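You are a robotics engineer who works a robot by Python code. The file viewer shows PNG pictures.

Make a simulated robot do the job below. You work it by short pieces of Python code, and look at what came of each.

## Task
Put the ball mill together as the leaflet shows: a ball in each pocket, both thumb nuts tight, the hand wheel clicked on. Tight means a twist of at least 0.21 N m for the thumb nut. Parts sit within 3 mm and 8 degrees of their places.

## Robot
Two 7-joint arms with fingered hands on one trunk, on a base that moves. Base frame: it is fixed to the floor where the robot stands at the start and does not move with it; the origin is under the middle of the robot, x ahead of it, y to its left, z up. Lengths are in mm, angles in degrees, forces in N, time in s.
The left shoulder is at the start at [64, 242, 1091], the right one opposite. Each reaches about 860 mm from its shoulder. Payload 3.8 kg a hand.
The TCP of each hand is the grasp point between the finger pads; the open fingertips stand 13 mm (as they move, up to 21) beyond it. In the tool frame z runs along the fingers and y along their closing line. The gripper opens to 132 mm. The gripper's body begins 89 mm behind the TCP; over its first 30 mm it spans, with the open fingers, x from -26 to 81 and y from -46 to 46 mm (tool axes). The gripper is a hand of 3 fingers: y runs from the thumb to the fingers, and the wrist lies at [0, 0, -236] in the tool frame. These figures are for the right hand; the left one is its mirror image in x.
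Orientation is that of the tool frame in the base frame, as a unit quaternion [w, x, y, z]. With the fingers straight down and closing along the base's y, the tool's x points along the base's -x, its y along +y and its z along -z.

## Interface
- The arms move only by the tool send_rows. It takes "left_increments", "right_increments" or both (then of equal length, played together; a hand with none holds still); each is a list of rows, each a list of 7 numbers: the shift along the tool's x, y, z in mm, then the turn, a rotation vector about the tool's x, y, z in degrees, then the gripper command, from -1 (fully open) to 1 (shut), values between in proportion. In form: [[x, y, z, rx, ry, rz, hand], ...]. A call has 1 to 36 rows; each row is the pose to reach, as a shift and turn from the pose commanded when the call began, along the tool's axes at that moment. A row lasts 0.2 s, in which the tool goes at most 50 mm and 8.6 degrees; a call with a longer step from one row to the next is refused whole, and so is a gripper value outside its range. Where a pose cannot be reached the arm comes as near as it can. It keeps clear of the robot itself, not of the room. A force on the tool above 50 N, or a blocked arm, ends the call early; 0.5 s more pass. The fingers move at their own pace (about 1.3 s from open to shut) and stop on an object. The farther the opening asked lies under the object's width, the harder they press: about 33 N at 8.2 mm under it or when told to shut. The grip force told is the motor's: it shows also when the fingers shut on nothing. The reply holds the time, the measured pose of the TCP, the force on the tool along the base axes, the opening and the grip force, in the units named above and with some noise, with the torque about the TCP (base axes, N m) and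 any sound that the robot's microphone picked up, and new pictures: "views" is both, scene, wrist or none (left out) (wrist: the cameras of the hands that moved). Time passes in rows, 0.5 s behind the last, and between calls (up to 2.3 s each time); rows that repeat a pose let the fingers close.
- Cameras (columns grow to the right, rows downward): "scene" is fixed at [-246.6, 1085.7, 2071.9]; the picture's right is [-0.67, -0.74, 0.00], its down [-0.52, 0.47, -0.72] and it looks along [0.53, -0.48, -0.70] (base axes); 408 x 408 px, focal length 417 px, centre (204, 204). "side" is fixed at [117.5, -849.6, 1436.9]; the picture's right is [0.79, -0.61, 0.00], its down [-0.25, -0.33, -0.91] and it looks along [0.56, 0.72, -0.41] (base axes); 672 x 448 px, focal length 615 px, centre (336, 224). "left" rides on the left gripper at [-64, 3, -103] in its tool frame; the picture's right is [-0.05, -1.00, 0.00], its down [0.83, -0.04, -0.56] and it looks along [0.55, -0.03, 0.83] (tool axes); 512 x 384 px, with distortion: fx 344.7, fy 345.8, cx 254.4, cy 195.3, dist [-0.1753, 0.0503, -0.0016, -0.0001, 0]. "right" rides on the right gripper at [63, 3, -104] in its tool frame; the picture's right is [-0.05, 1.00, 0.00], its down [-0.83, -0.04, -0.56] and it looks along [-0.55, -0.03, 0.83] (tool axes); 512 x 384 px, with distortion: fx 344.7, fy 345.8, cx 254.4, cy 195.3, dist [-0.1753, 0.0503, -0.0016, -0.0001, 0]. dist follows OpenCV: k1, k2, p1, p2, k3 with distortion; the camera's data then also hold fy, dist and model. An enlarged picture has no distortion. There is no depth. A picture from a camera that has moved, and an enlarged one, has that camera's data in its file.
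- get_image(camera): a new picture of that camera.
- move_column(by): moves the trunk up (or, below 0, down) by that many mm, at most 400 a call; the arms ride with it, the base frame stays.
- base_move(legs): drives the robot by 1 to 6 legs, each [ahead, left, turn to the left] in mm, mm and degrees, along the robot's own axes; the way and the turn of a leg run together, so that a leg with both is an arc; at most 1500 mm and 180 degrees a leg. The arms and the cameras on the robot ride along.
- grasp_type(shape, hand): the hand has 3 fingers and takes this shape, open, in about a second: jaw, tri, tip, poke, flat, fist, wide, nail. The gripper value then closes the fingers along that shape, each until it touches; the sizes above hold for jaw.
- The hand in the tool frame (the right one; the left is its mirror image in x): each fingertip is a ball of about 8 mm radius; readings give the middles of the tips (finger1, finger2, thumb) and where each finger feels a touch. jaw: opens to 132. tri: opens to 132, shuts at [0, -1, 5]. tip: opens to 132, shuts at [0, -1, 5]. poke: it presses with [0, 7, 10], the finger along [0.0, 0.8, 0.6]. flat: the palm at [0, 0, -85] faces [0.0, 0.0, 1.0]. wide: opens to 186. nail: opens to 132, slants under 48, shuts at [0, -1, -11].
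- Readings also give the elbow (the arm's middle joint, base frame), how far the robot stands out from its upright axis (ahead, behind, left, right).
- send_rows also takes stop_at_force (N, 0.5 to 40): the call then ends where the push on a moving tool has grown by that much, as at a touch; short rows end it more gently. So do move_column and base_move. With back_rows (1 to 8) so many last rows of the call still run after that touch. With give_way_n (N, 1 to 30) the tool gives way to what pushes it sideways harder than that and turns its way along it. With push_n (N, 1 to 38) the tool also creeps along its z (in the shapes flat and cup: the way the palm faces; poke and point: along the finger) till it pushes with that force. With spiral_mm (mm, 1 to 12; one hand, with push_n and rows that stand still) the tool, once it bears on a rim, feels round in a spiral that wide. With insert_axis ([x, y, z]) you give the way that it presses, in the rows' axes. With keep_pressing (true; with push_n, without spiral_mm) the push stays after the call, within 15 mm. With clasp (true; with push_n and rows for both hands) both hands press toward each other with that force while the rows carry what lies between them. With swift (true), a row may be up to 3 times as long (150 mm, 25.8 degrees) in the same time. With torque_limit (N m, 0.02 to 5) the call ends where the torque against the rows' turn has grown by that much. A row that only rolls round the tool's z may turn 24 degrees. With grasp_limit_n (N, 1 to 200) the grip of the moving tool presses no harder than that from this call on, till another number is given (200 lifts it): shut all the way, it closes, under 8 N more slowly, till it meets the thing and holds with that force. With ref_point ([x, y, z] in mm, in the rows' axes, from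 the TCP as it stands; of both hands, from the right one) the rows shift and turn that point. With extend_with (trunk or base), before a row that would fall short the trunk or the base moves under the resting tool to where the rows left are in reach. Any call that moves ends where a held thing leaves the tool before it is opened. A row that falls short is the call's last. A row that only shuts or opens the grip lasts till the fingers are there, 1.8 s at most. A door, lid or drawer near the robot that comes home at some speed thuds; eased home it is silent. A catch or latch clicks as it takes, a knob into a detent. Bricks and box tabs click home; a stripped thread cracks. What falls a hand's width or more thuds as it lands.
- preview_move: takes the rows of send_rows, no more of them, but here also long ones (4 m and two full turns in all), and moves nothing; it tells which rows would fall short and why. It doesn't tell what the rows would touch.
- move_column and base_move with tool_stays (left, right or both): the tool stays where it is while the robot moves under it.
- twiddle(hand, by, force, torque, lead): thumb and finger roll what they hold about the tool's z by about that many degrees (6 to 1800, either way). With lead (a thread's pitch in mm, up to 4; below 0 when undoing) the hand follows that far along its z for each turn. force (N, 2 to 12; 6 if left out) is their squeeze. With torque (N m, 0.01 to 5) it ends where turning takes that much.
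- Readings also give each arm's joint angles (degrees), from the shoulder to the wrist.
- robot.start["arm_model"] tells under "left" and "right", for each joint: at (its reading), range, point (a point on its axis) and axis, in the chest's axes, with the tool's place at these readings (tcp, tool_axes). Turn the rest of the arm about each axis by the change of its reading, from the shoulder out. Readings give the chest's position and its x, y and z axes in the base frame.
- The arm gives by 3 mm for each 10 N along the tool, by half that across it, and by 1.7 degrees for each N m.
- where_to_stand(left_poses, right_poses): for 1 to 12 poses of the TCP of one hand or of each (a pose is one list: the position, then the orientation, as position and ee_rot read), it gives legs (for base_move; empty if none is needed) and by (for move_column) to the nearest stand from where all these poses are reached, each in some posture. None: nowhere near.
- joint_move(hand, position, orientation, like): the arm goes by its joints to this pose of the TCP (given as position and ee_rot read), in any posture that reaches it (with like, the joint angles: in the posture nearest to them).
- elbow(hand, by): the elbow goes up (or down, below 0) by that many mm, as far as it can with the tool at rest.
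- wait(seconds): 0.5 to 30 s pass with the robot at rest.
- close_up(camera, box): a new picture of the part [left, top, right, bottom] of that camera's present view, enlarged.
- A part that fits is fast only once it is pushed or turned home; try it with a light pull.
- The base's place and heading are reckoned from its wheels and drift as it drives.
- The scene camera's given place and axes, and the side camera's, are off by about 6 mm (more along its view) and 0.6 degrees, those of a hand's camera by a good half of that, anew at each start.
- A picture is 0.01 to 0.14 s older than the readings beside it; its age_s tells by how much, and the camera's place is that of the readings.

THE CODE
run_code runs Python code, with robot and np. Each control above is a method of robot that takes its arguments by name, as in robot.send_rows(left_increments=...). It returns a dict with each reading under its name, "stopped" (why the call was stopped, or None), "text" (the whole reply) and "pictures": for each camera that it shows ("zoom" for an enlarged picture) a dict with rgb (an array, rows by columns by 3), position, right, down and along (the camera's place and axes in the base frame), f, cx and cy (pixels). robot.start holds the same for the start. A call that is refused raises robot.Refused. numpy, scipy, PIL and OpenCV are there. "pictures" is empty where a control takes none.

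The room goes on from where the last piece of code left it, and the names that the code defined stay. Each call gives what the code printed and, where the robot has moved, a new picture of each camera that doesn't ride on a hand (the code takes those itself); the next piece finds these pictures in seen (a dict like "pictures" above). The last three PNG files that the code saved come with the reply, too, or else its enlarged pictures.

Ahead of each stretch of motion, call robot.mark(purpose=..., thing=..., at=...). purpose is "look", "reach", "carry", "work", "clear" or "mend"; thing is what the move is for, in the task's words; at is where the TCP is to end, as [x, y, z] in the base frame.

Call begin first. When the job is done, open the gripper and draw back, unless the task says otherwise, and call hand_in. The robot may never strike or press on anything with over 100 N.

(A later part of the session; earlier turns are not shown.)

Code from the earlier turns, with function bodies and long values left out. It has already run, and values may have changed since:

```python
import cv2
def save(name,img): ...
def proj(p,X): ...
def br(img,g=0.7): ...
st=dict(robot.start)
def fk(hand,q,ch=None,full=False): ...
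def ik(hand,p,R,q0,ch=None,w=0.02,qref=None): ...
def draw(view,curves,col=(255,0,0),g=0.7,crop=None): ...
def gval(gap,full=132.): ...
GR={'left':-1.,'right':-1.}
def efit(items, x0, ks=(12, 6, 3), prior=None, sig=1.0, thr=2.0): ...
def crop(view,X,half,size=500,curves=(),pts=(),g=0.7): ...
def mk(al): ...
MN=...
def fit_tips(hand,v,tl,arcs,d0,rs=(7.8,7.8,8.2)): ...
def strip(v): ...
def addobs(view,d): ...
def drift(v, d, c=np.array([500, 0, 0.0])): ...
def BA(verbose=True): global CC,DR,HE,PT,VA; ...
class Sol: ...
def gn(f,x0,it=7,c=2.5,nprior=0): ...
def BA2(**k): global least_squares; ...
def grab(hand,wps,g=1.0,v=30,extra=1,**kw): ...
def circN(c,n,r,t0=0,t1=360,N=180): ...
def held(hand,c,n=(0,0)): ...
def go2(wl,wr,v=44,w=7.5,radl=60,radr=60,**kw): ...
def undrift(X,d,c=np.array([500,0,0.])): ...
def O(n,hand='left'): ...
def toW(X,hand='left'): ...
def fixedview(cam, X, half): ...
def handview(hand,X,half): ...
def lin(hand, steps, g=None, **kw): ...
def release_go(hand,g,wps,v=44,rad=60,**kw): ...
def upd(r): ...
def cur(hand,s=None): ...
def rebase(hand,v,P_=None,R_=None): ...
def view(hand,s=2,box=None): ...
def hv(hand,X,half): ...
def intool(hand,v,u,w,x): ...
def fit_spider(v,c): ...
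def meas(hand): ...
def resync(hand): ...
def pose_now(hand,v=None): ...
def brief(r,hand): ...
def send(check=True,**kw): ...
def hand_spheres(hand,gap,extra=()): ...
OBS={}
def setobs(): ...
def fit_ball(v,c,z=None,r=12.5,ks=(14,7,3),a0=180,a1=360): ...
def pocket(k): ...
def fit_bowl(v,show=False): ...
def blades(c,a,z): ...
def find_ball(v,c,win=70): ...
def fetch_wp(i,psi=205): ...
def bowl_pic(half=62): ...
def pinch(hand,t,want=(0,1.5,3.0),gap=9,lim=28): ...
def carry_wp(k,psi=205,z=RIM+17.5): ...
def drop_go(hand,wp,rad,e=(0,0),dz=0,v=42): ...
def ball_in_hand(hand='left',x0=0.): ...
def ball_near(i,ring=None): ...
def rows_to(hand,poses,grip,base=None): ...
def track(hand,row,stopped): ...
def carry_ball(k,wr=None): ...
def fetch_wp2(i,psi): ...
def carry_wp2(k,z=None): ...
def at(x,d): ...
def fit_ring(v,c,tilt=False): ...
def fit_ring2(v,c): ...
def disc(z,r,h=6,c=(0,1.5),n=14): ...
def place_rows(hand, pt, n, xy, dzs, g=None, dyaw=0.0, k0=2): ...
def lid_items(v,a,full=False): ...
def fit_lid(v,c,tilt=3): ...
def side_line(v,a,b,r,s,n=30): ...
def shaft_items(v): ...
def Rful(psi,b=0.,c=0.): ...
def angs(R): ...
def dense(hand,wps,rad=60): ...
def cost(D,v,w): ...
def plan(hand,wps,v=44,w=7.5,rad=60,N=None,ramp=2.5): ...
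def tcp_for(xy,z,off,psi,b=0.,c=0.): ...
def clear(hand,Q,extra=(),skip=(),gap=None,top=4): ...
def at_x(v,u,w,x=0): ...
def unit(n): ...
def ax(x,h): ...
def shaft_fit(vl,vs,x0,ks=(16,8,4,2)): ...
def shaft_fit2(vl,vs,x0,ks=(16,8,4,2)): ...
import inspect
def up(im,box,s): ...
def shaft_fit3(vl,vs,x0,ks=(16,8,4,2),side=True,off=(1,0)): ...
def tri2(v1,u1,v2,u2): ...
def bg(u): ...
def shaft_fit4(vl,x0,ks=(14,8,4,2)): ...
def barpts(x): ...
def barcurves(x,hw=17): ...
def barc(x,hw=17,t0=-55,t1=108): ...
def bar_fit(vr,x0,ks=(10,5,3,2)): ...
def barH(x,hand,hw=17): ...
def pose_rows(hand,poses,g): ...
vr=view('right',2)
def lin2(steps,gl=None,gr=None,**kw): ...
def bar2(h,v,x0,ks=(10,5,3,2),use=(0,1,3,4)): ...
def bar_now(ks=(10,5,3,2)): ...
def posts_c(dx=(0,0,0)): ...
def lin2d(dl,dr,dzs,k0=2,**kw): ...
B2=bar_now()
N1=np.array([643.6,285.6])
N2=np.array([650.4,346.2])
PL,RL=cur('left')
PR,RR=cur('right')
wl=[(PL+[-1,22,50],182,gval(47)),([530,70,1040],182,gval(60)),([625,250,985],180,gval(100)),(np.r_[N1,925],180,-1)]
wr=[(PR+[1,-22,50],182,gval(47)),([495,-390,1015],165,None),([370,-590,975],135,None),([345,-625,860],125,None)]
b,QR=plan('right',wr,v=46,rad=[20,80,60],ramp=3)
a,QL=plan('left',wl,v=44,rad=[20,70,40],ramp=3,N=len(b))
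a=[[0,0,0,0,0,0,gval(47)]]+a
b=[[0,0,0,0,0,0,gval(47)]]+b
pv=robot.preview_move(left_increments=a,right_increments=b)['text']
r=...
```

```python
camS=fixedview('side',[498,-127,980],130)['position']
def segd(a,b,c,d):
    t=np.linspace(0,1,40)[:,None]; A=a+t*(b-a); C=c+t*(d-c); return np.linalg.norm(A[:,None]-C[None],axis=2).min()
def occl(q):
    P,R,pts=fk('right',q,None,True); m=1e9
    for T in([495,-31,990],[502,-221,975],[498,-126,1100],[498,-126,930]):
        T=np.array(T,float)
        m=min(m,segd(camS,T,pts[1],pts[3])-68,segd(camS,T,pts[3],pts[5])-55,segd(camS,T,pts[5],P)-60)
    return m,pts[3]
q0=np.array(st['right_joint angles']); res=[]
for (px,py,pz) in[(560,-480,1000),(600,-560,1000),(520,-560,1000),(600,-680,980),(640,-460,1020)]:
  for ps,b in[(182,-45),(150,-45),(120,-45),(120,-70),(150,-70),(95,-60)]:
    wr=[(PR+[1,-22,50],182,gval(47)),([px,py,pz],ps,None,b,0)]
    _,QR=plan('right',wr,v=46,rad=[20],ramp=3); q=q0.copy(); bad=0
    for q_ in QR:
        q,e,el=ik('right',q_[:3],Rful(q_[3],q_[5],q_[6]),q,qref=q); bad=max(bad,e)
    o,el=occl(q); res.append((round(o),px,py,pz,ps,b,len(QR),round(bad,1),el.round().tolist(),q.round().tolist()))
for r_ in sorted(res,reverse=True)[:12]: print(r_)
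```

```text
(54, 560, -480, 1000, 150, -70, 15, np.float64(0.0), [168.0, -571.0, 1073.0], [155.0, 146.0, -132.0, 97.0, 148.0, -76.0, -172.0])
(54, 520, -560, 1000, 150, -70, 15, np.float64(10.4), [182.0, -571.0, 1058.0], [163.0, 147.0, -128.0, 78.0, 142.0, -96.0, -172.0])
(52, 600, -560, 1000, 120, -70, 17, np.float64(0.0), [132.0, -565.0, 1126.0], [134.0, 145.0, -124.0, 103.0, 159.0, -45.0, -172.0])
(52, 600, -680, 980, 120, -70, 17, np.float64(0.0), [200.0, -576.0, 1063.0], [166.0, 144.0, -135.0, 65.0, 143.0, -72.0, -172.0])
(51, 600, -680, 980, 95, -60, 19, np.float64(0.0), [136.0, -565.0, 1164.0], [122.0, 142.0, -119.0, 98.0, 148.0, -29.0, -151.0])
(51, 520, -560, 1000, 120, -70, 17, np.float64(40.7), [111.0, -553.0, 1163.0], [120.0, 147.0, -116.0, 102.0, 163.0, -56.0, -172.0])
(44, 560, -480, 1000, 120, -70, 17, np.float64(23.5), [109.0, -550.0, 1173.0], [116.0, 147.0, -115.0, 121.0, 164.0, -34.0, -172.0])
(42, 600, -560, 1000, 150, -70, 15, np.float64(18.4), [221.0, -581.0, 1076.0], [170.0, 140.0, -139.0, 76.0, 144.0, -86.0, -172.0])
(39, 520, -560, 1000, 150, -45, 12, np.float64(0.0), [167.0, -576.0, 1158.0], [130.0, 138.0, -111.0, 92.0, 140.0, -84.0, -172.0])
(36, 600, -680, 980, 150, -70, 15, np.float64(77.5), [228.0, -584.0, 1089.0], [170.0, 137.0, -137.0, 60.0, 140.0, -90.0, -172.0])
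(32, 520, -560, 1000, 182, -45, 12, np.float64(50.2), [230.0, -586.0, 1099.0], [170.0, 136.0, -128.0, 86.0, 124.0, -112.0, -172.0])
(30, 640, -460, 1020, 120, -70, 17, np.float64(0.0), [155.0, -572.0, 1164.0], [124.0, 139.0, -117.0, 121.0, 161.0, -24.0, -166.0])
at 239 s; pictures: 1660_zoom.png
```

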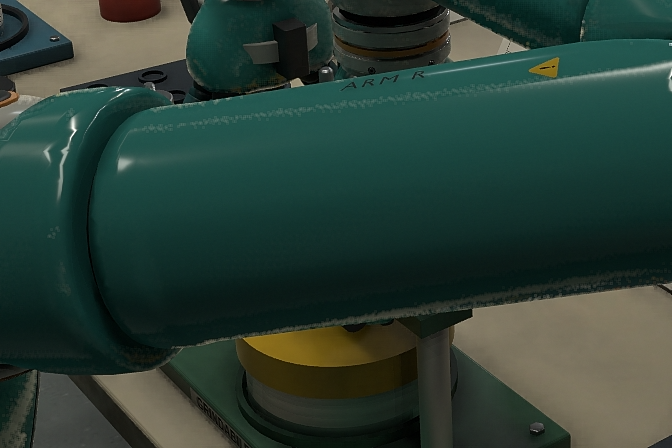

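```python
res=[]
for (px,py,pz) in[(x_,y_,z_) for x_ in(480,560,640) for y_ in(-330,-450,-600) for z_ in(990,1120,1220)]:
  for ps in(150,):
    wr=[(PR+[1,-22,50],182,gval(47)),([px,py,pz],ps,None)]
    _,QR=plan('right',wr,v=60,rad=[20],ramp=1); q=q0.copy(); bad=0
    for q_ in QR:
        q,e,el=ik('right',q_[:3],Rful(q_[3],q_[5],q_[6]),q,qref=q); bad=max(bad,e)
    o,el=occl(q); q2,e2,_=ik('right',q_[:3],Rful(q_[3]),q); o2,el2=occl(q2)
    res.append((round(o),round(o2),px,py,pz,ps,round(bad,1),el.round().tolist(),el2.round().tolist(),q.round().tolist()))
for r_ in sorted(res,reverse=True)[:12]: print(r_)
save('a.png',np.zeros((8,8,3)))
```

```text
(-13, -13, 480, -600, 1220, 150, np.float64(0.0), [229.0, -519.0, 1315.0], [229.0, -519.0, 1315.0], [55.0, 136.0, -21.0, 74.0, 126.0, -115.0, -163.0])
(-15, -15, 480, -450, 1220, 150, np.float64(0.0), [229.0, -522.0, 1311.0], [229.0, -522.0, 1311.0], [58.0, 133.0, -4.0, 97.0, 136.0, -115.0, -129.0])
(-40, -47, 560, -600, 1220, 150, np.float64(0.0), [311.0, -503.0, 1321.0], [313.0, -508.0, 1316.0], [18.0, 134.0, 8.0, 55.0, 127.0, -114.0, -166.0])
(-45, -52, 560, -600, 990, 150, np.float64(0.0), [262.0, -576.0, 1221.0], [262.0, -573.0, 1229.0], [96.0, 119.0, -75.0, 96.0, 109.0, -89.0, -149.0])
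(-45, -56, 640, -450, 1120, 150, np.float64(0.0), [390.0, -546.0, 1223.0], [380.0, -544.0, 1242.0], [115.0, 95.0, -63.0, 89.0, 107.0, -115.0, -123.0])
(-46, -39, 480, -450, 990, 150, np.float64(0.0), [205.0, -568.0, 1229.0], [204.0, -563.0, 1241.0], [102.0, 129.0, -71.0, 132.0, 113.0, -87.0, -121.0])
(-46, -41, 480, -600, 1120, 150, np.float64(0.0), [213.0, -571.0, 1226.0], [201.0, -555.0, 1258.0], [108.0, 127.0, -63.0, 95.0, 111.0, -114.0, -150.0])
(-46, -47, 640, -330, 990, 150, np.float64(0.0), [426.0, -536.0, 1192.0], [421.0, -533.0, 1214.0], [105.0, 88.0, -66.0, 111.0, 105.0, -95.0, -101.0])
(-46, -50, 640, -600, 1120, 150, np.float64(0.0), [375.0, -552.0, 1227.0], [371.0, -550.0, 1235.0], [121.0, 98.0, -75.0, 64.0, 97.0, -115.0, -154.0])
(-47, -48, 480, -600, 990, 150, np.float64(0.0), [183.0, -563.0, 1231.0], [183.0, -562.0, 1233.0], [99.0, 134.0, -81.0, 108.0, 111.0, -87.0, -152.0])
(-49, -48, 480, -450, 1120, 150, np.float64(0.0), [243.0, -575.0, 1224.0], [219.0, -558.0, 1257.0], [114.0, 121.0, -57.0, 118.0, 124.0, -113.0, -117.0])
(-49, -49, 640, -450, 1220, 150, np.float64(0.0), [380.0, -500.0, 1318.0], [380.0, -500.0, 1318.0], [166.0, 85.0, -118.0, 72.0, 118.0, -115.0, -133.0])
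at 239 s; pictures: a.png
```

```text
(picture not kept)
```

```python
for (px,py,pz,ps,b) in[(585,-400,1015,198,-38),(585,-400,1015,190,-30),(600,-380,1015,205,-40),(560,-420,1015,190,-40)]:
    wr=[(PR+[1,-22,50],182,gval(47)),([px,py,pz],ps,-1,b,0)]
    rows,QR=plan('right',wr,v=40,rad=[20],ramp=3); q=q0.copy(); bad=0
    for q_ in QR:
        q,e,el=ik('right',q_[:3],Rful(q_[3],q_[5],q_[6]),q,qref=q); bad=max(bad,e)
    R=Rful(ps,b); v=dict(vr); v['position']=np.array([px,py,pz])+R@MN['right'][0]; v['right'],v['down'],v['along']=(R@MN['right'][1]).T
    print((px,py,pz,ps,b),len(rows),round(bad,1),q.round(),occl(q),robot.preview_move(right_increments=rows)['text'][:150].split('\n')[0],clear('right',QR,top=3,skip=('studR','postR','lid','shaft top','bowl','ring boss','shaft')))
    print(proj(v,np.array([[502,-221,985],[495,-31,985],[498,-126,1090],[498,-126,930.]])).round().tolist())
```

```text
(585, -400, 1015, 198, -38) 10 0.0 [  44.   91.   -3.   91.  131. -105. -172.] (np.float64(-14.849956442487269), array([ 346.83, -582.55, 1115.36])) every row is in reach [('other hand', (35.8, [499, -197, 957])), ('rodA', (78.9, [581, -391, 1015])), ('rodB', (80.7, [585, -400, 1015]))]
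[[656.0, 508.0], [570.0, 571.0], [612.0, 740.0], [601.0, 457.0]]
(585, -400, 1015, 190, -30) 10 0.0 [  41.  107.  -12.   99.  137.  -89. -172.] (np.float64(-45.210376857349914), array([ 313.87, -577.98, 1194.61])) every row is in reach [('other hand', (35.8, [499, -197, 957])), ('rodA', (80.5, [585, -400, 1015])), ('rodB', (85.9, [585, -400, 1015]))]
[[722.0, 563.0], [649.0, 645.0], [696.0, 825.0], [670.0, 521.0]]
(600, -380, 1015, 205, -40) 11 0.0 [  57.   83.  -10.   88.  127. -112. -172.] (np.float64(-20.224219254060692), array([ 389.43, -565.8 , 1088.  ])) every row is in reach [('other hand', (35.8, [499, -197, 957])), ('rodA', (65.7, [600, -380, 1015])), ('rodB', (74.0, [600, -380, 1015]))]
[[652.0, 488.0], [533.0, 550.0], [587.0, 723.0], [577.0, 434.0]]
(560, -420, 1015, 190, -40) 10 17.7 [ 170.  122. -140.  101.  134.  -94. -172.] (np.float64(-16.70047371854249), array([ 275.6 , -586.39, 1162.95])) right hand would fall short: row 9, 10 (row 9: joint 1, 7 at its end (1 is at the shoulder); short by 12.0 mm and 2.0 degrees; another posture of the  [('other hand', (35.8, [499, -197, 957])), ('rodA', (71.9, [551, -389, 1014])), ('rodB', (89.1, [560, -420, 1015]))]
[[652.0, 498.0], [604.0, 553.0], [633.0, 717.0], [620.0, 445.0]]
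at 239 s; pictures: scene, side
```

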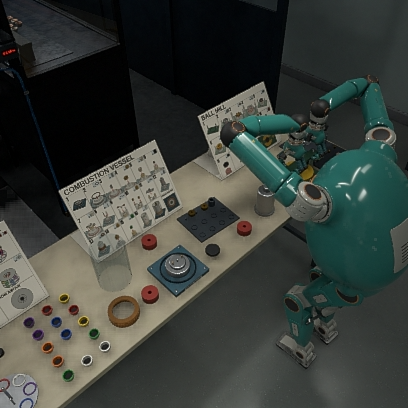

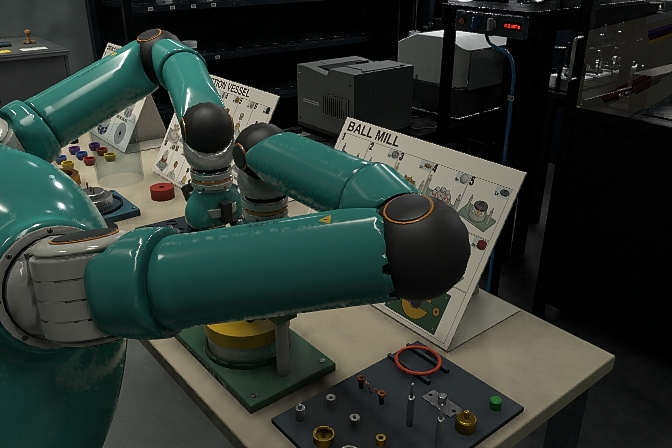

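```python
wr=[(PR+[1,-22,50],182,gval(47)),([615,-365,1015],208,-1,-33,0)]
a,QL=plan('left',wl,v=44,rad=[20,70,40],ramp=3); b,QR=plan('right',wr,v=40,rad=[20],ramp=3,N=len(a)-1); b+=[b[-1]]
a=[[0,0,0,0,0,0,gval(47)]]+a; b=[[0,0,0,0,0,0,gval(47)]]+b
pv=robot.preview_move(left_increments=a,right_increments=b)['text']; print(len(a),pv,clear('right',QR,top=3,skip=('postR','lid','shaft top','bowl','ring boss')),clear('left',QL,top=4,skip=('postL','lid','shaft top','bowl','ring boss')))
print(QR[:5].round(0)); print(QL[:5].round(0))
if pv.startswith('every row is in reach'):
    robot.mark(purpose='clear',thing='cross bar',at=[float(N1[0]),float(N1[1]),925])
    r=send(left_increments=a,right_increments=b,grasp_limit_n=200); print(r['right_elbow'])
    vr=view('right',2); save('a.png',br(vr['rgb'],0.7)[::-1,::-1])
    vl=view('left',2); save('b.png',draw(vl,[circN(np.r_[y,880],[0,0],14.8,0,360,60) for y in(N1,N2)]))
```

```text
15 every row is in reach
left fingertips at the last pose, as now bent (base frame): [[624.0, 298.0, 937.0], [624.0, 274.0, 937.0], [670.0, 286.0, 937.0]]
right fingertips at the last pose, as now bent (base frame): [[604.0, -389.0, 1018.0], [594.0, -371.0, 1030.0], [640.0, -359.0, 1025.0]] [('studR', (16.9, [500, -213, 994])), ('other hand', (35.8, [499, -197, 957])), ('shaft', (49.4, [499, -197, 957]))] [('studL', (18.1, [495, -37, 995])), ('vessel pin', (27.3, [543, 92, 1029])), ('other hand', (35.8, [494, -57, 957])), ('vessel boss', (35.9, [556, 119, 1025]))]
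[[ 499. -199.  961.  182.    0.   -0.    0.]
 [ 499. -204.  974.  182.    0.   -0.    0.]
 [ 500. -213.  994.  182.    0.   -0.    0.]
 [ 511. -232. 1008.  184.    0.   -3.    0.]
 [ 525. -250. 1009.  188.    0.   -7.    0.]]
[[ 494.  -55.  963.  182.    0.    0.    0.]
 [ 493.  -47.  982.  182.    0.    0.    0.]
 [ 496.  -27. 1008.  182.    0.    0.    0.]
 [ 508.    9. 1021.  182.    0.    0.    0.]
 [ 522.   46. 1030.  182.    0.    0.    0.]]
t=244.2 L pos=[646.0, 285.2, 923.9] F=[-0.1, -0.3, -0.2] T=[-0.01, -0.02, 0.03] gap=131.5 grip=0.2 q=[109, 88, -84, 110, -78, 82, 45]
   est [644.6  285.41 924.68] yaw 180.0 innov [ 1.88 -0.35 -0.6 ]
t=244.2 R pos=[613.7, -364.5, 1014.1] F=[-0.4, 0.5, 0.1] T=[-0.02, 0.01, 0.01] gap=131.2 grip=0.0 q=[66, 83, -19, 90, 123, -111, -173]
   est [ 614.26 -364.91 1014.86] yaw 208.0 innov [-1.83  0.23 -0.35]
[405.6, -558.9, 1108.2]
at 244 s; pictures: scene, side, a.png, b.png
```

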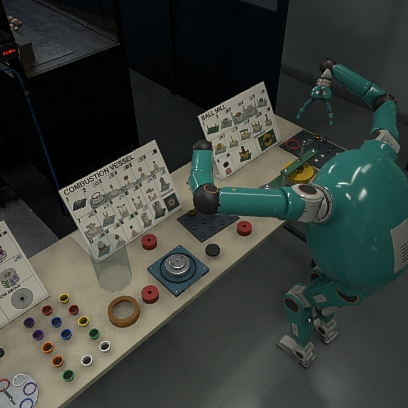

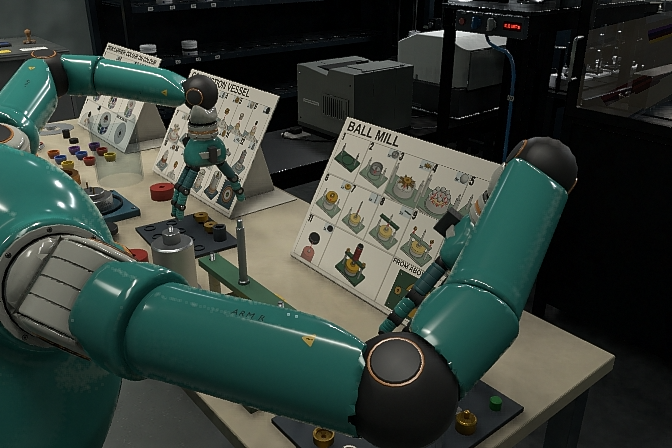

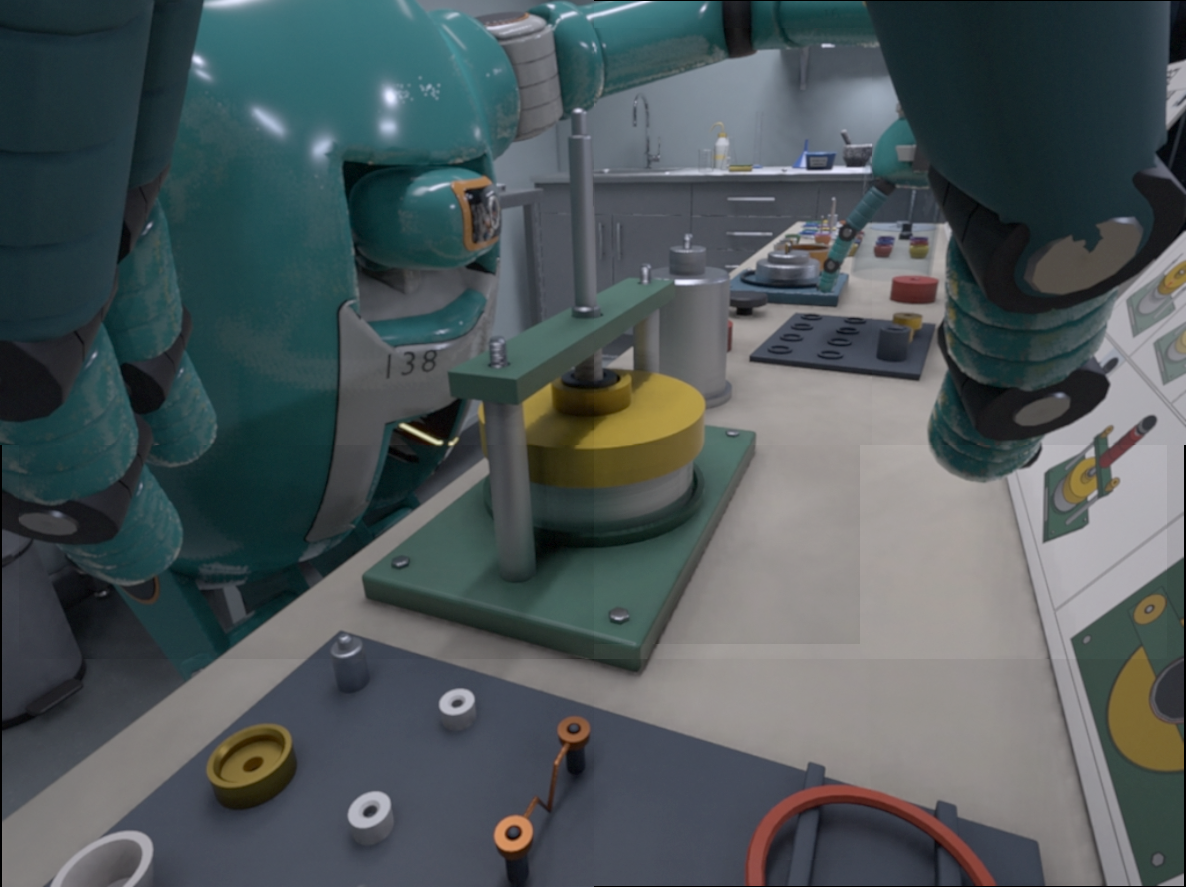

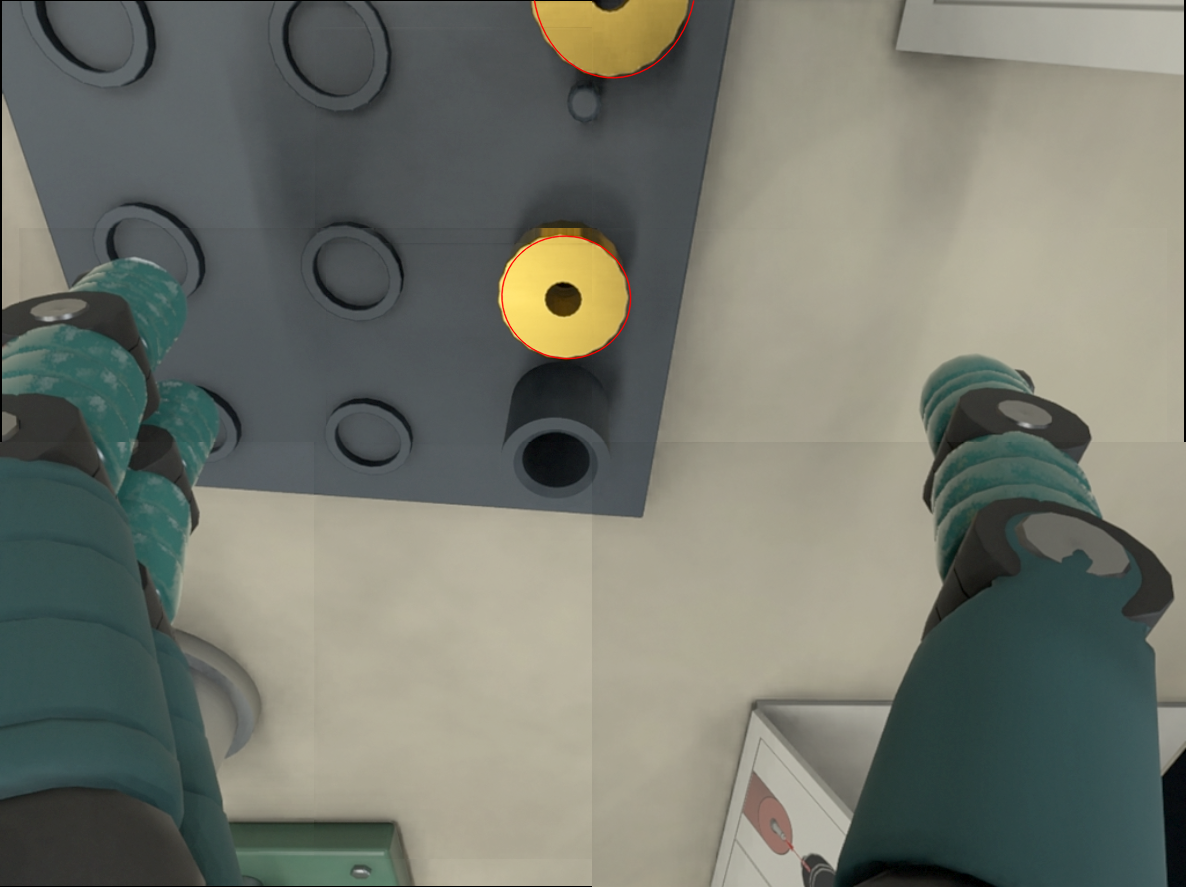

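```python
ss=fixedview('side',[645,315,868],36)
cs=[circN(np.r_[N1,z],[0,0],r_,0,360,50) for z,r_ in[(880,14.8),(866,14.8),(858,8)]]
save('a.png',np.hstack([br(ss['rgb'],0.6),draw(ss,cs,g=0.6)]))
ims=[]
for p in([502,-220.8],[495,-30.5]):
    vz=hv('right',[*p,978],22); ims.append(draw(vz,[circN(np.r_[p,z],[0,0],r_,0,360,40) for z,r_ in[(987.6,3.2),(974,5)]])[::-1,::-1])
save('b.png',cv2.resize(np.hstack(ims),None,fx=1.6,fy=1.6,interpolation=cv2.INTER_CUBIC))
y1,q1,_=efit([(vl,lambda y:circN(np.r_[y[:2],880],[0,0],14.8,0,360,60)),(vl,lambda y:circN(np.r_[y[:2],880],[0,0],4.2,0,360,24))],N1,ks=(8,4,2)); print(y1,q1)
```

```text
[642.9  285.77] (0.28, 0.99, 84)
at 244 s; pictures: a.png, b.png
```

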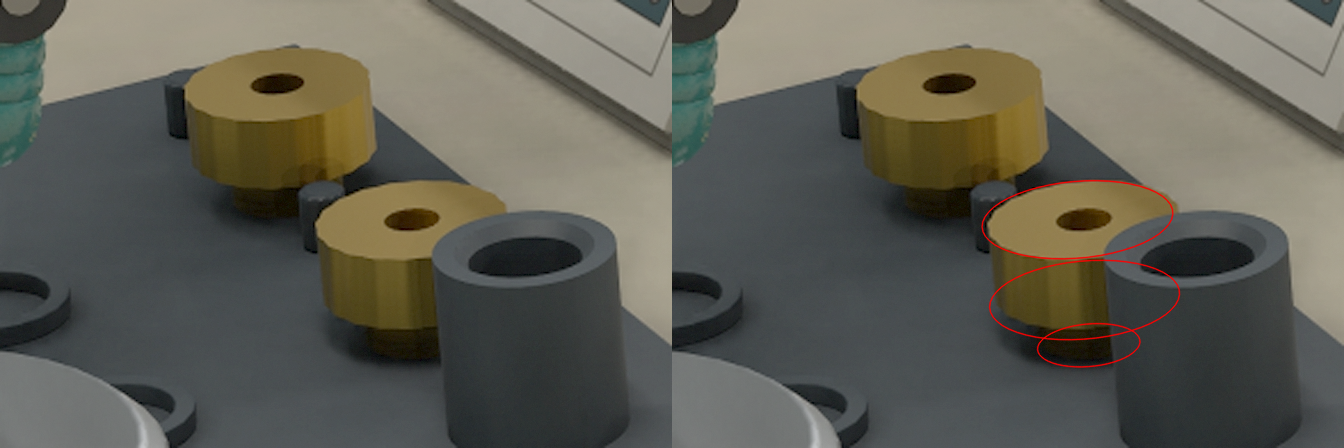

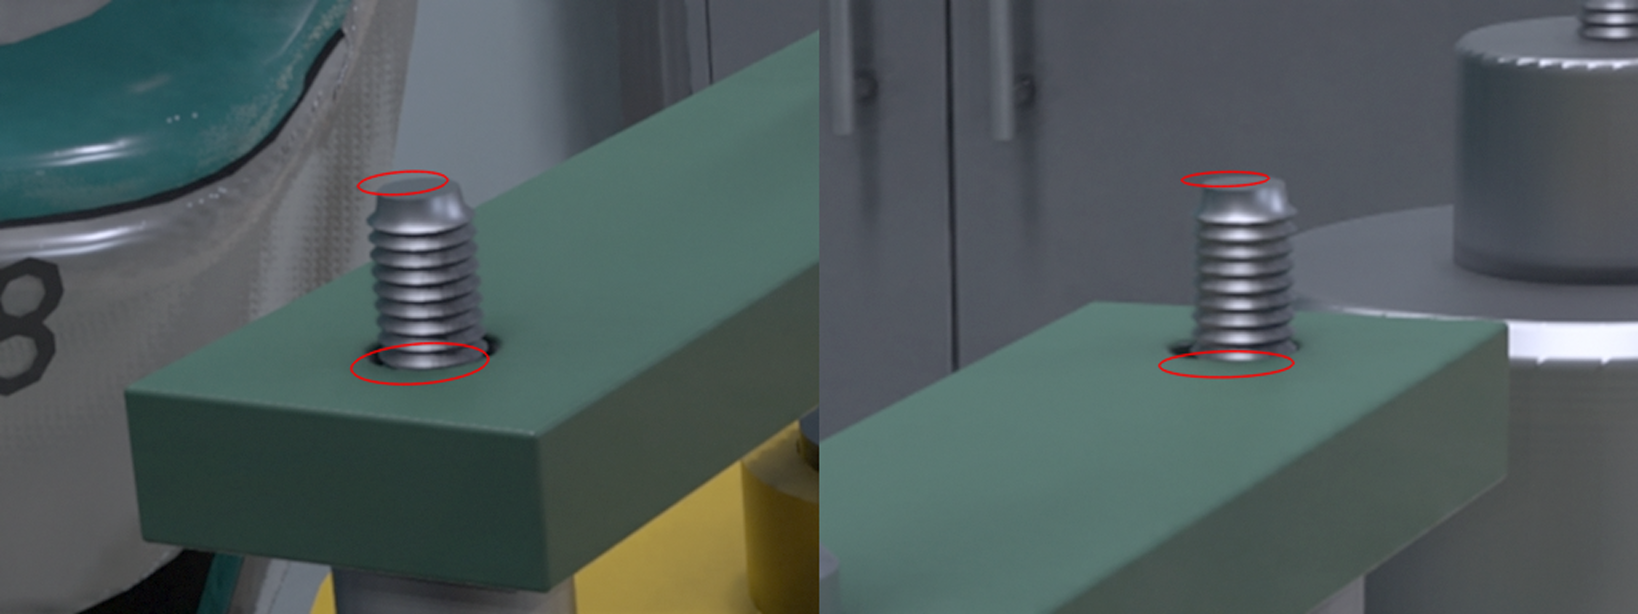

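```python
N1=y1.copy(); pN=tcp_for(N1,878.5,[0,1.2,0],180)
robot.mark(purpose='reach',thing='thumb nut',at=[float(v) for v in pN])
r=upd(robot.grasp_type(shape='tip',hand='left')); GR['left']=-1
rows,Q=plan('left',[(pN+[0,0,28],180,gval(42)),(pN,180,gval(42))],v=8,rad=8)
for i in range(len(rows)): rows[i][6]=gval(max(42,132-22*(i+1)))
print(len(rows),[round((1-r_[6])*66) for r_ in rows],Q[:,2].round())
rows+=[rows[-1][:6]+[gval(16)]]*2
r=send(left_increments=rows,grasp_limit_n=14)
print(r['left_fingertips'])
vl=view('left',2)
def nutc(x,a=None):
    return [circN(x[:3],x[3:5],14.8,0,360,72),circN(x[:3],x[3:5],4.2,0,360,24)]
def nut_fit(v,x0,ks=(10,5,3,2),prior=[3,3,1.5,3,3]):
    x,q,E=efit([(v,lambda x,i=i:nutc(x)[i]) for i in(0,1)],x0,ks=ks,prior=prior); return x,q
xn,q=nut_fit(vl,[*N1,880,0,0]); print(xn,q,held('left',xn[:3])[0])
save('a.png',draw(vl,nutc(xn)))
ss=fixedview('side',[645,290,875],40); save('b.png',br(ss['rgb'],0.6))
```

```text
9 [110, 88, 66, 44, 42, 42, 42, 42, 42] [923. 919. 912. 905. 898. 891. 884. 880. 878.]
t=248.6 L pos=[643.8, 285.9, 878.3] F=[0.4, 0.0, 0.0] Fm=[0.06, 0.29, -0.13] T=[0.01, -0.01, -0.02] gap=22.5 grip=14.0 touch=[[-6.6, 12.2, 3.8], [7.0, 12.9, 3.7], [-0.2, -12.8, 4.1]] q=[104, 87, -86, 111, -82, 77, 46]
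   est [644.15 285.91 878.43] yaw 180.1 innov [ 0.13  0.33 -0.18]
[[-11.7, 16.1, 4.4], [12.6, 16.7, 4.8], [-1.0, -19.7, 4.2]]
[643.75 286.1  879.93  -0.49  -0.58] (0.29, 0.92, 87) [-0.19  0.39 -1.5 ]
at 249 s; pictures: scene, side, a.png, b.png
```

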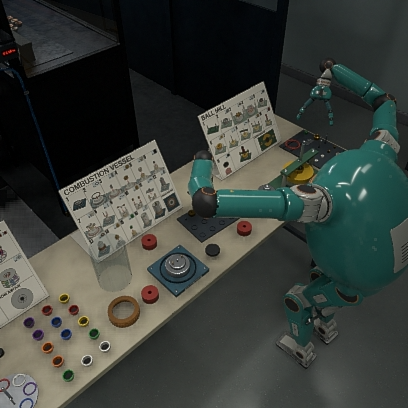

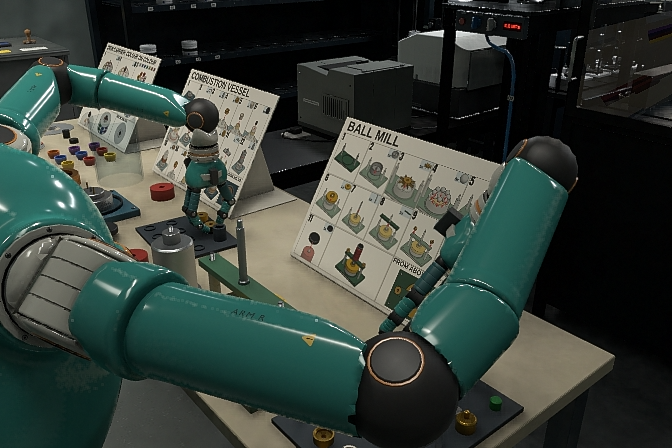

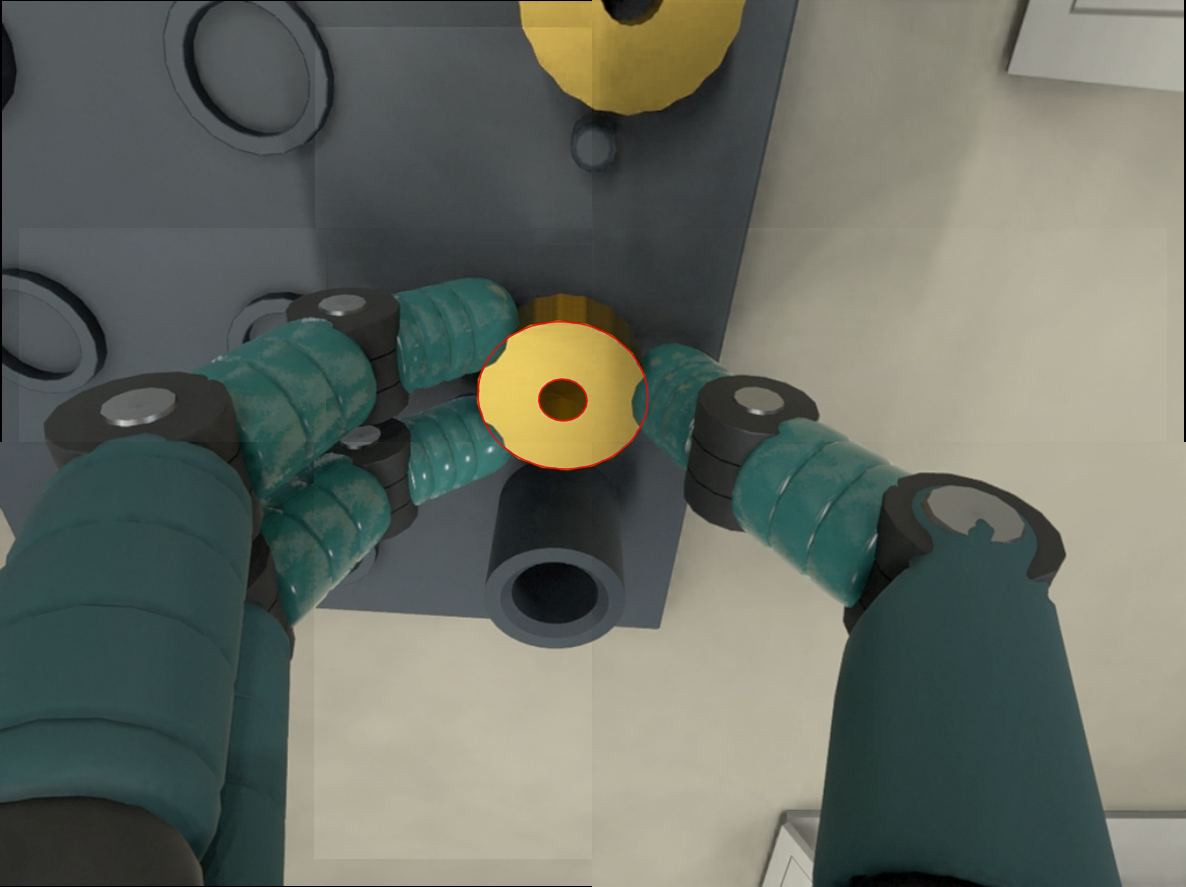

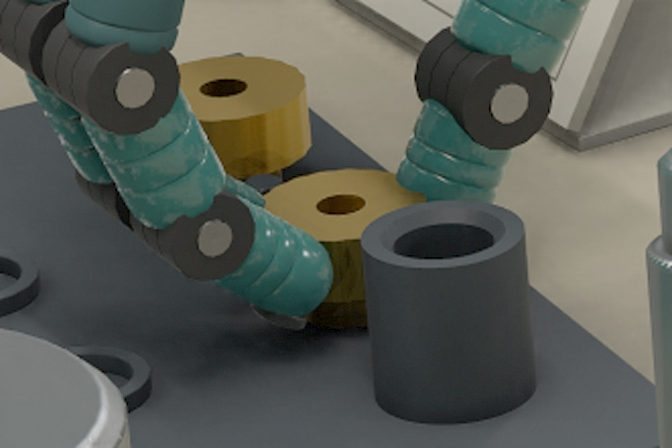

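```python
HN=np.array([-0.2,0.4,-1.5]); SL=np.array([494.9,-30.5]); P_=cur('left')[0]
pH=tcp_for(SL,987.6+20+7,HN,200)
del OBS['nut1']
rows,Q=plan('left',[(P_+[0,0,60],180),([590,160,1020],188),(pH+[5,18,24],199),(pH,200)],v=42,rad=[30,70,22],ramp=4)
print(len(rows),clear('left',Q,extra=[[0,0,11,8],[0,0,4,12]],top=5)); print(Q[:4,:3].round(1))
robot.mark(purpose='carry',thing='thumb nut',at=[float(v) for v in pH])
r=send(left_increments=rows)
def nut_now(ks=(10,5,3,2)):
    v=view('left',2); P_,R_=cur('left'); x,q=nut_fit(v,[*(P_+R_@HN),0,0],ks); print('nut',x,q,held('left',x[:3])[0]); return v,x
vl,xn=nut_now()
save('a.png',draw(vl,nutc(xn)+[circN(np.r_[SL,z],[0,0],r_,0,360,40) for z,r_ in[(987.6,3.2),(975,5)]]))
vz=hv('right',[*SL,992],26); ss=fixedview('side',[*SL,992],34)
save('b.png',np.hstack([cv2.resize(br(vz['rgb'],0.7)[::-1,::-1],(896,672)),cv2.resize(br(ss['rgb'],0.7),(1008,672))]))
```

```text
15 [('studL', (6.1, [495, -31, 1013])), ('holder', (7.1, [644, 286, 894])), ('nut2', (28.5, [644, 286, 883])), ('postL', (30.1, [495, -31, 1013])), ('vessel pin', (44.4, [542, 68, 1029]))]
[[644.1 285.9 883.4]
 [644.1 285.9 898.2]
 [643.5 284.4 922.7]
 [635.9 266.8 950.5]]
t=252.0 L pos=[494.4, -31.1, 1012.9] F=[0.6, -0.2, -1.5] T=[0.0, -0.02, 0.0] gap=22.5 grip=13.6 touch=[[-7.4, 11.7, 4.6], [7.0, 13.3, 4.3], [0.4, -14.2, 4.8]] q=[136, 46, -79, 121, -64, 82, 122]
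   est [ 494.69  -31.07 1013.52] yaw 199.6 innov [-1.21 -0.96  0.77]
nut [ 494.41  -31.23 1014.84   -0.67   -1.13] (0.43, 0.84, 90) [ 0.06  0.31 -1.33]
at 252 s; pictures: scene, side, a.png, b.png
```

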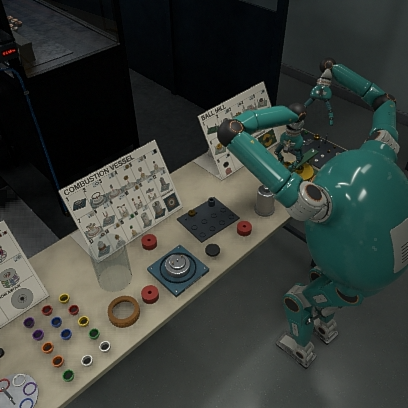

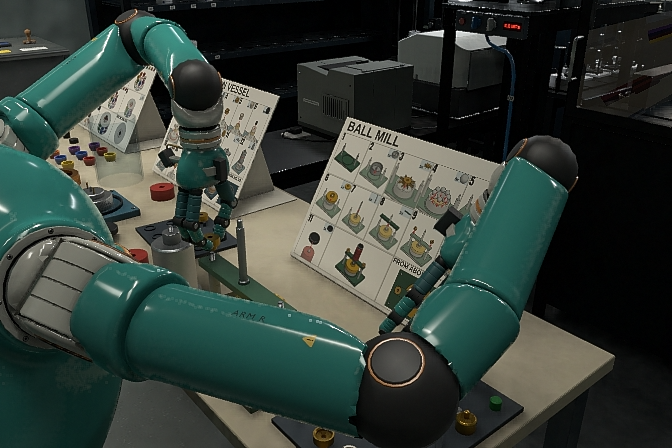

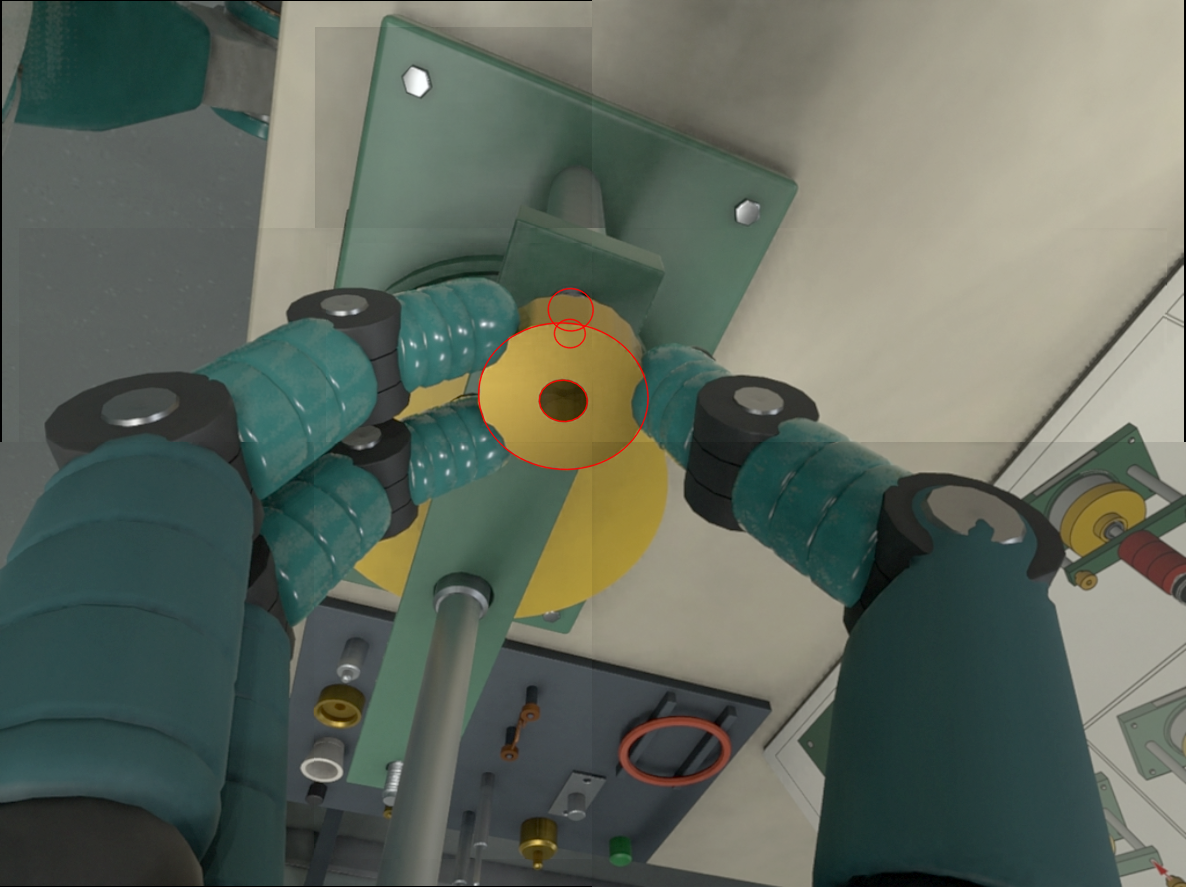

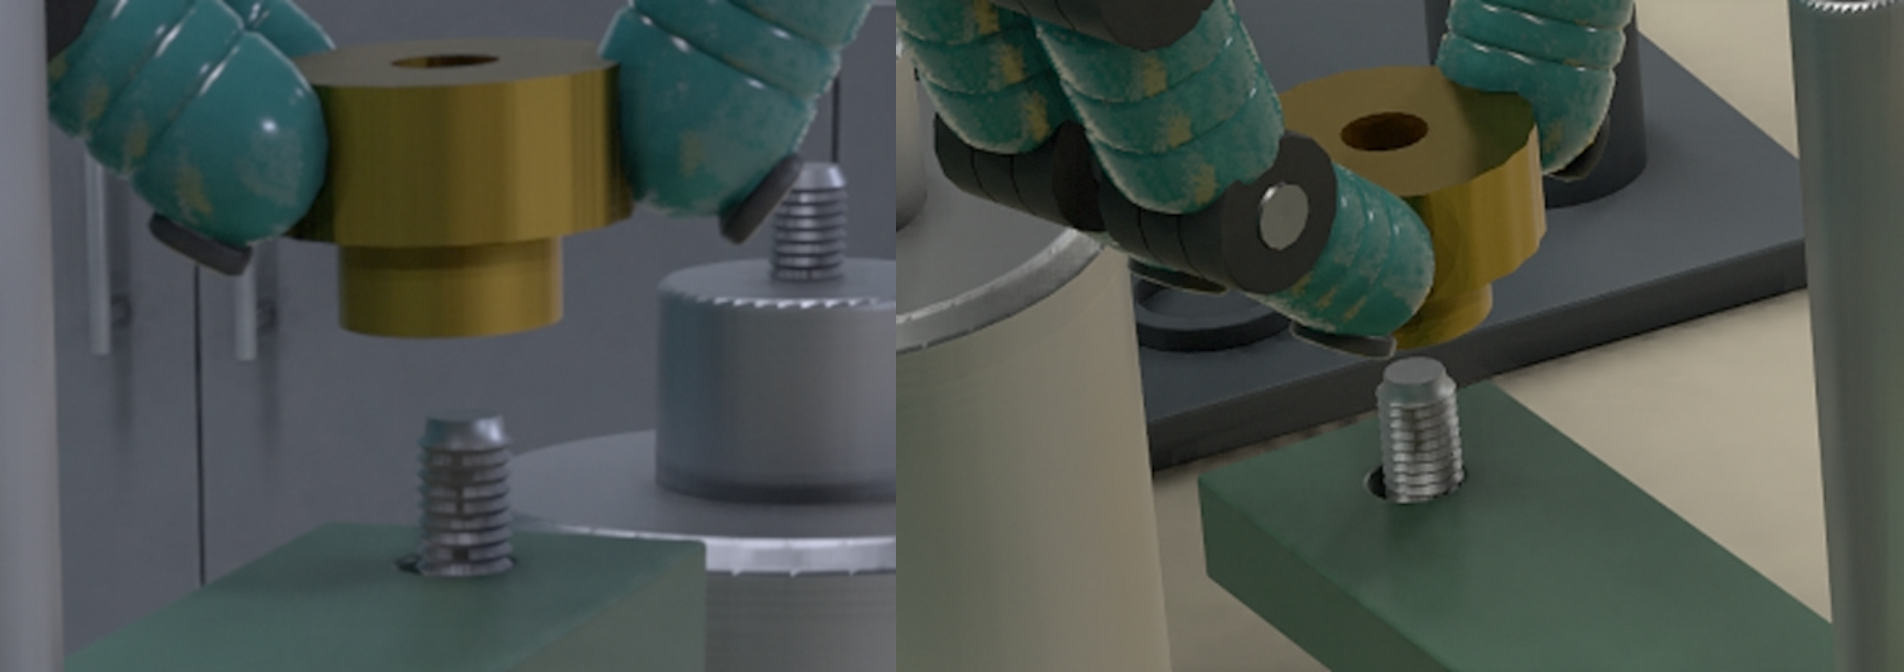

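```python
def stud_off(v,S,z0=975.):
    # offset of the view (along its right and down) that makes the stud fit
    o=lambda y:y[0]*v['right']+y[1]*v['down']
    it=[(v,lambda y,s=s:side_line(v,np.r_[S,z0+2]+o(y),np.r_[S,z0+9.5]+o(y),y[2],s,24)) for s in(1,-1)]
    az=np.degrees(np.arctan2(v['along'][1],v['along'][0])); d=np.r_[S,0]-v['position']; az=np.degrees(np.arctan2(d[1],d[0]))
    it+=[(v,lambda y:circN(np.r_[S,987.6]+o(y),[0,0],3,az-50,az+50,12))]
    y,q,E=efit(it,[0,0,3.8],ks=(14,7,3),prior=[3,3,.3]); return y,q,[i[1](y) for i in it],o(y)
def boss_off(v,xn,o0,both=True):
    o=lambda y:y[0]*v['right']+y[1]*v['down']+o0
    d=xn[:3]-v['position']; az=np.degrees(np.arctan2(d[1],d[0]))
    it=[(v,lambda y,s=s:side_line(v,ax(xn,15.5)+o(y),ax(xn,19)+o(y),y[2],s,10)) for s in((1,-1) if both is True else (both,))]+[(v,lambda y:circN(ax(xn,20)+o(y),xn[3:5],y[2],az+180-(60 if both is True else 0),az+180+60,20))]
    it+=[(v,lambda y:circN(ax(xn,0)+o(y),xn[3:5],4.2,0,360,24))]
    y,q,E=efit(it,[0,0,9.6],ks=(14,7,3),prior=[3,3,.5]); return y,q,[i[1](y) for i in it]
x_=xn.copy(); x_[3:5]=0
ims=[]
for v,both in((vz,True),(ss,1)):
    ys,q,c1,o0=stud_off(v,SL); yb,q2,c2=boss_off(v,x_,o0,both); print(ys,q,yb,q2,'right',v['right'],'rel',(x_[:2]-SL)@v['right'][:2]+yb[0])
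    ims.append(draw(v,c1+c2))
save('b.png',np.hstack([cv2.resize(ims[0][::-1,::-1],(896,672)),cv2.resize(ims[1],(1008,672))]))
```

```text
[-1.47 -2.38  3.42] (0.98, 0.53, 58) [0.26 1.27 9.01] (0.28, 0.93, 67) right [-0.9  -0.43  0.03] rel 1.017003492550563
[ 1.06 -0.41  3.9 ] (0.2, 1.0, 63) [-0.63 -0.19  9.14] (0.29, 0.8, 51) right [ 0.8  -0.61  0.  ] rel -0.5798066320069649
at 252 s; pictures: b.png
```

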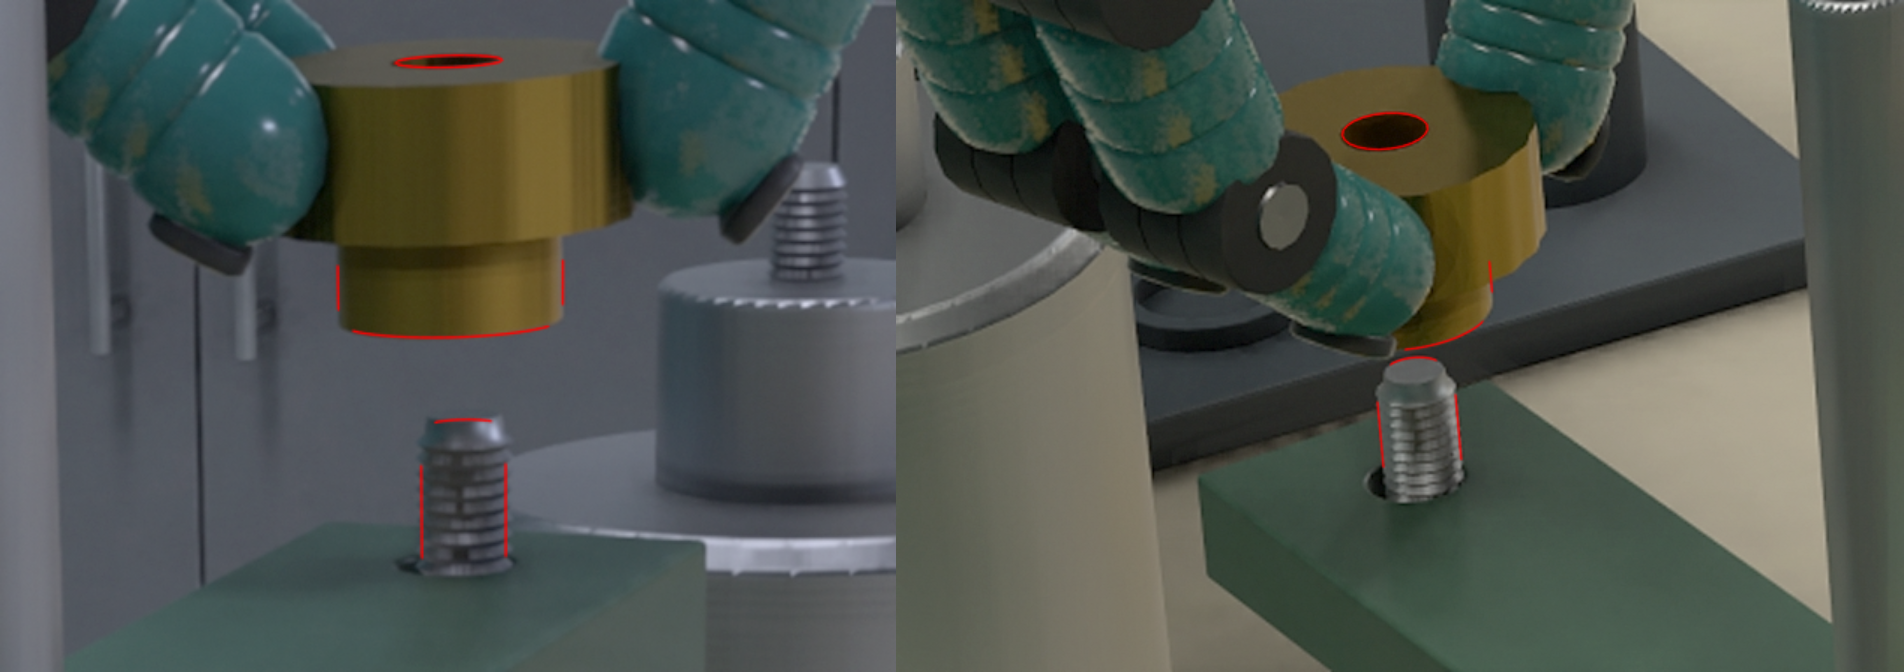

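```python
robot.mark(purpose='carry',thing='thumb nut',at=[495.5,-30.7,1003])
z0=cur('left')[0][2]
r=lin('left',[(0.6,0.25,-1.5),(1.0,0.4,-4),(1.0,0.4,-6),(1.0,0.4,-7.5),(1.0,0.4,-9),(1.0,0.4,-10.2),(1.0,0.4,-11.4),(1.0,0.4,-12.5)],stop_at_force=3)
print(r['stopped'],z0-cur('left')[0][2])
def pics(S,z=990,name='b.png'):
    vz=hv('right',[*S,z],26); ss=fixedview('side',[*S,z],34)
    save(name,np.hstack([cv2.resize(br(vz['rgb'],0.7)[::-1,::-1],(896,672)),cv2.resize(br(ss['rgb'],0.7),(1008,672))])); return vz,ss
vl,xn=nut_now()
vz,ss=pics(SL,992)
```

```text
t=253.8 L pos=[494.9, -29.4, 1000.3] F=[-0.3, 0.3, -0.6] T=[0.03, -0.02, 0.04] gap=22.5 grip=14.0 touch=[[-7.9, 12.8, 4.3], [7.9, 12.9, 3.8], [-0.2, -14.3, 4.1]] q=[134, 46, -80, 122, -65, 81, 122]
   est [ 495.53  -30.42 1000.91] yaw 199.6 innov [-0.39  0.62 -0.27]
None 12.609976655249284
nut [ 495.24  -30.56 1002.28   -0.36   -1.11] (0.46, 0.87, 92) [ 0.03  0.31 -1.37]
at 254 s; pictures: scene, side, b.png
```

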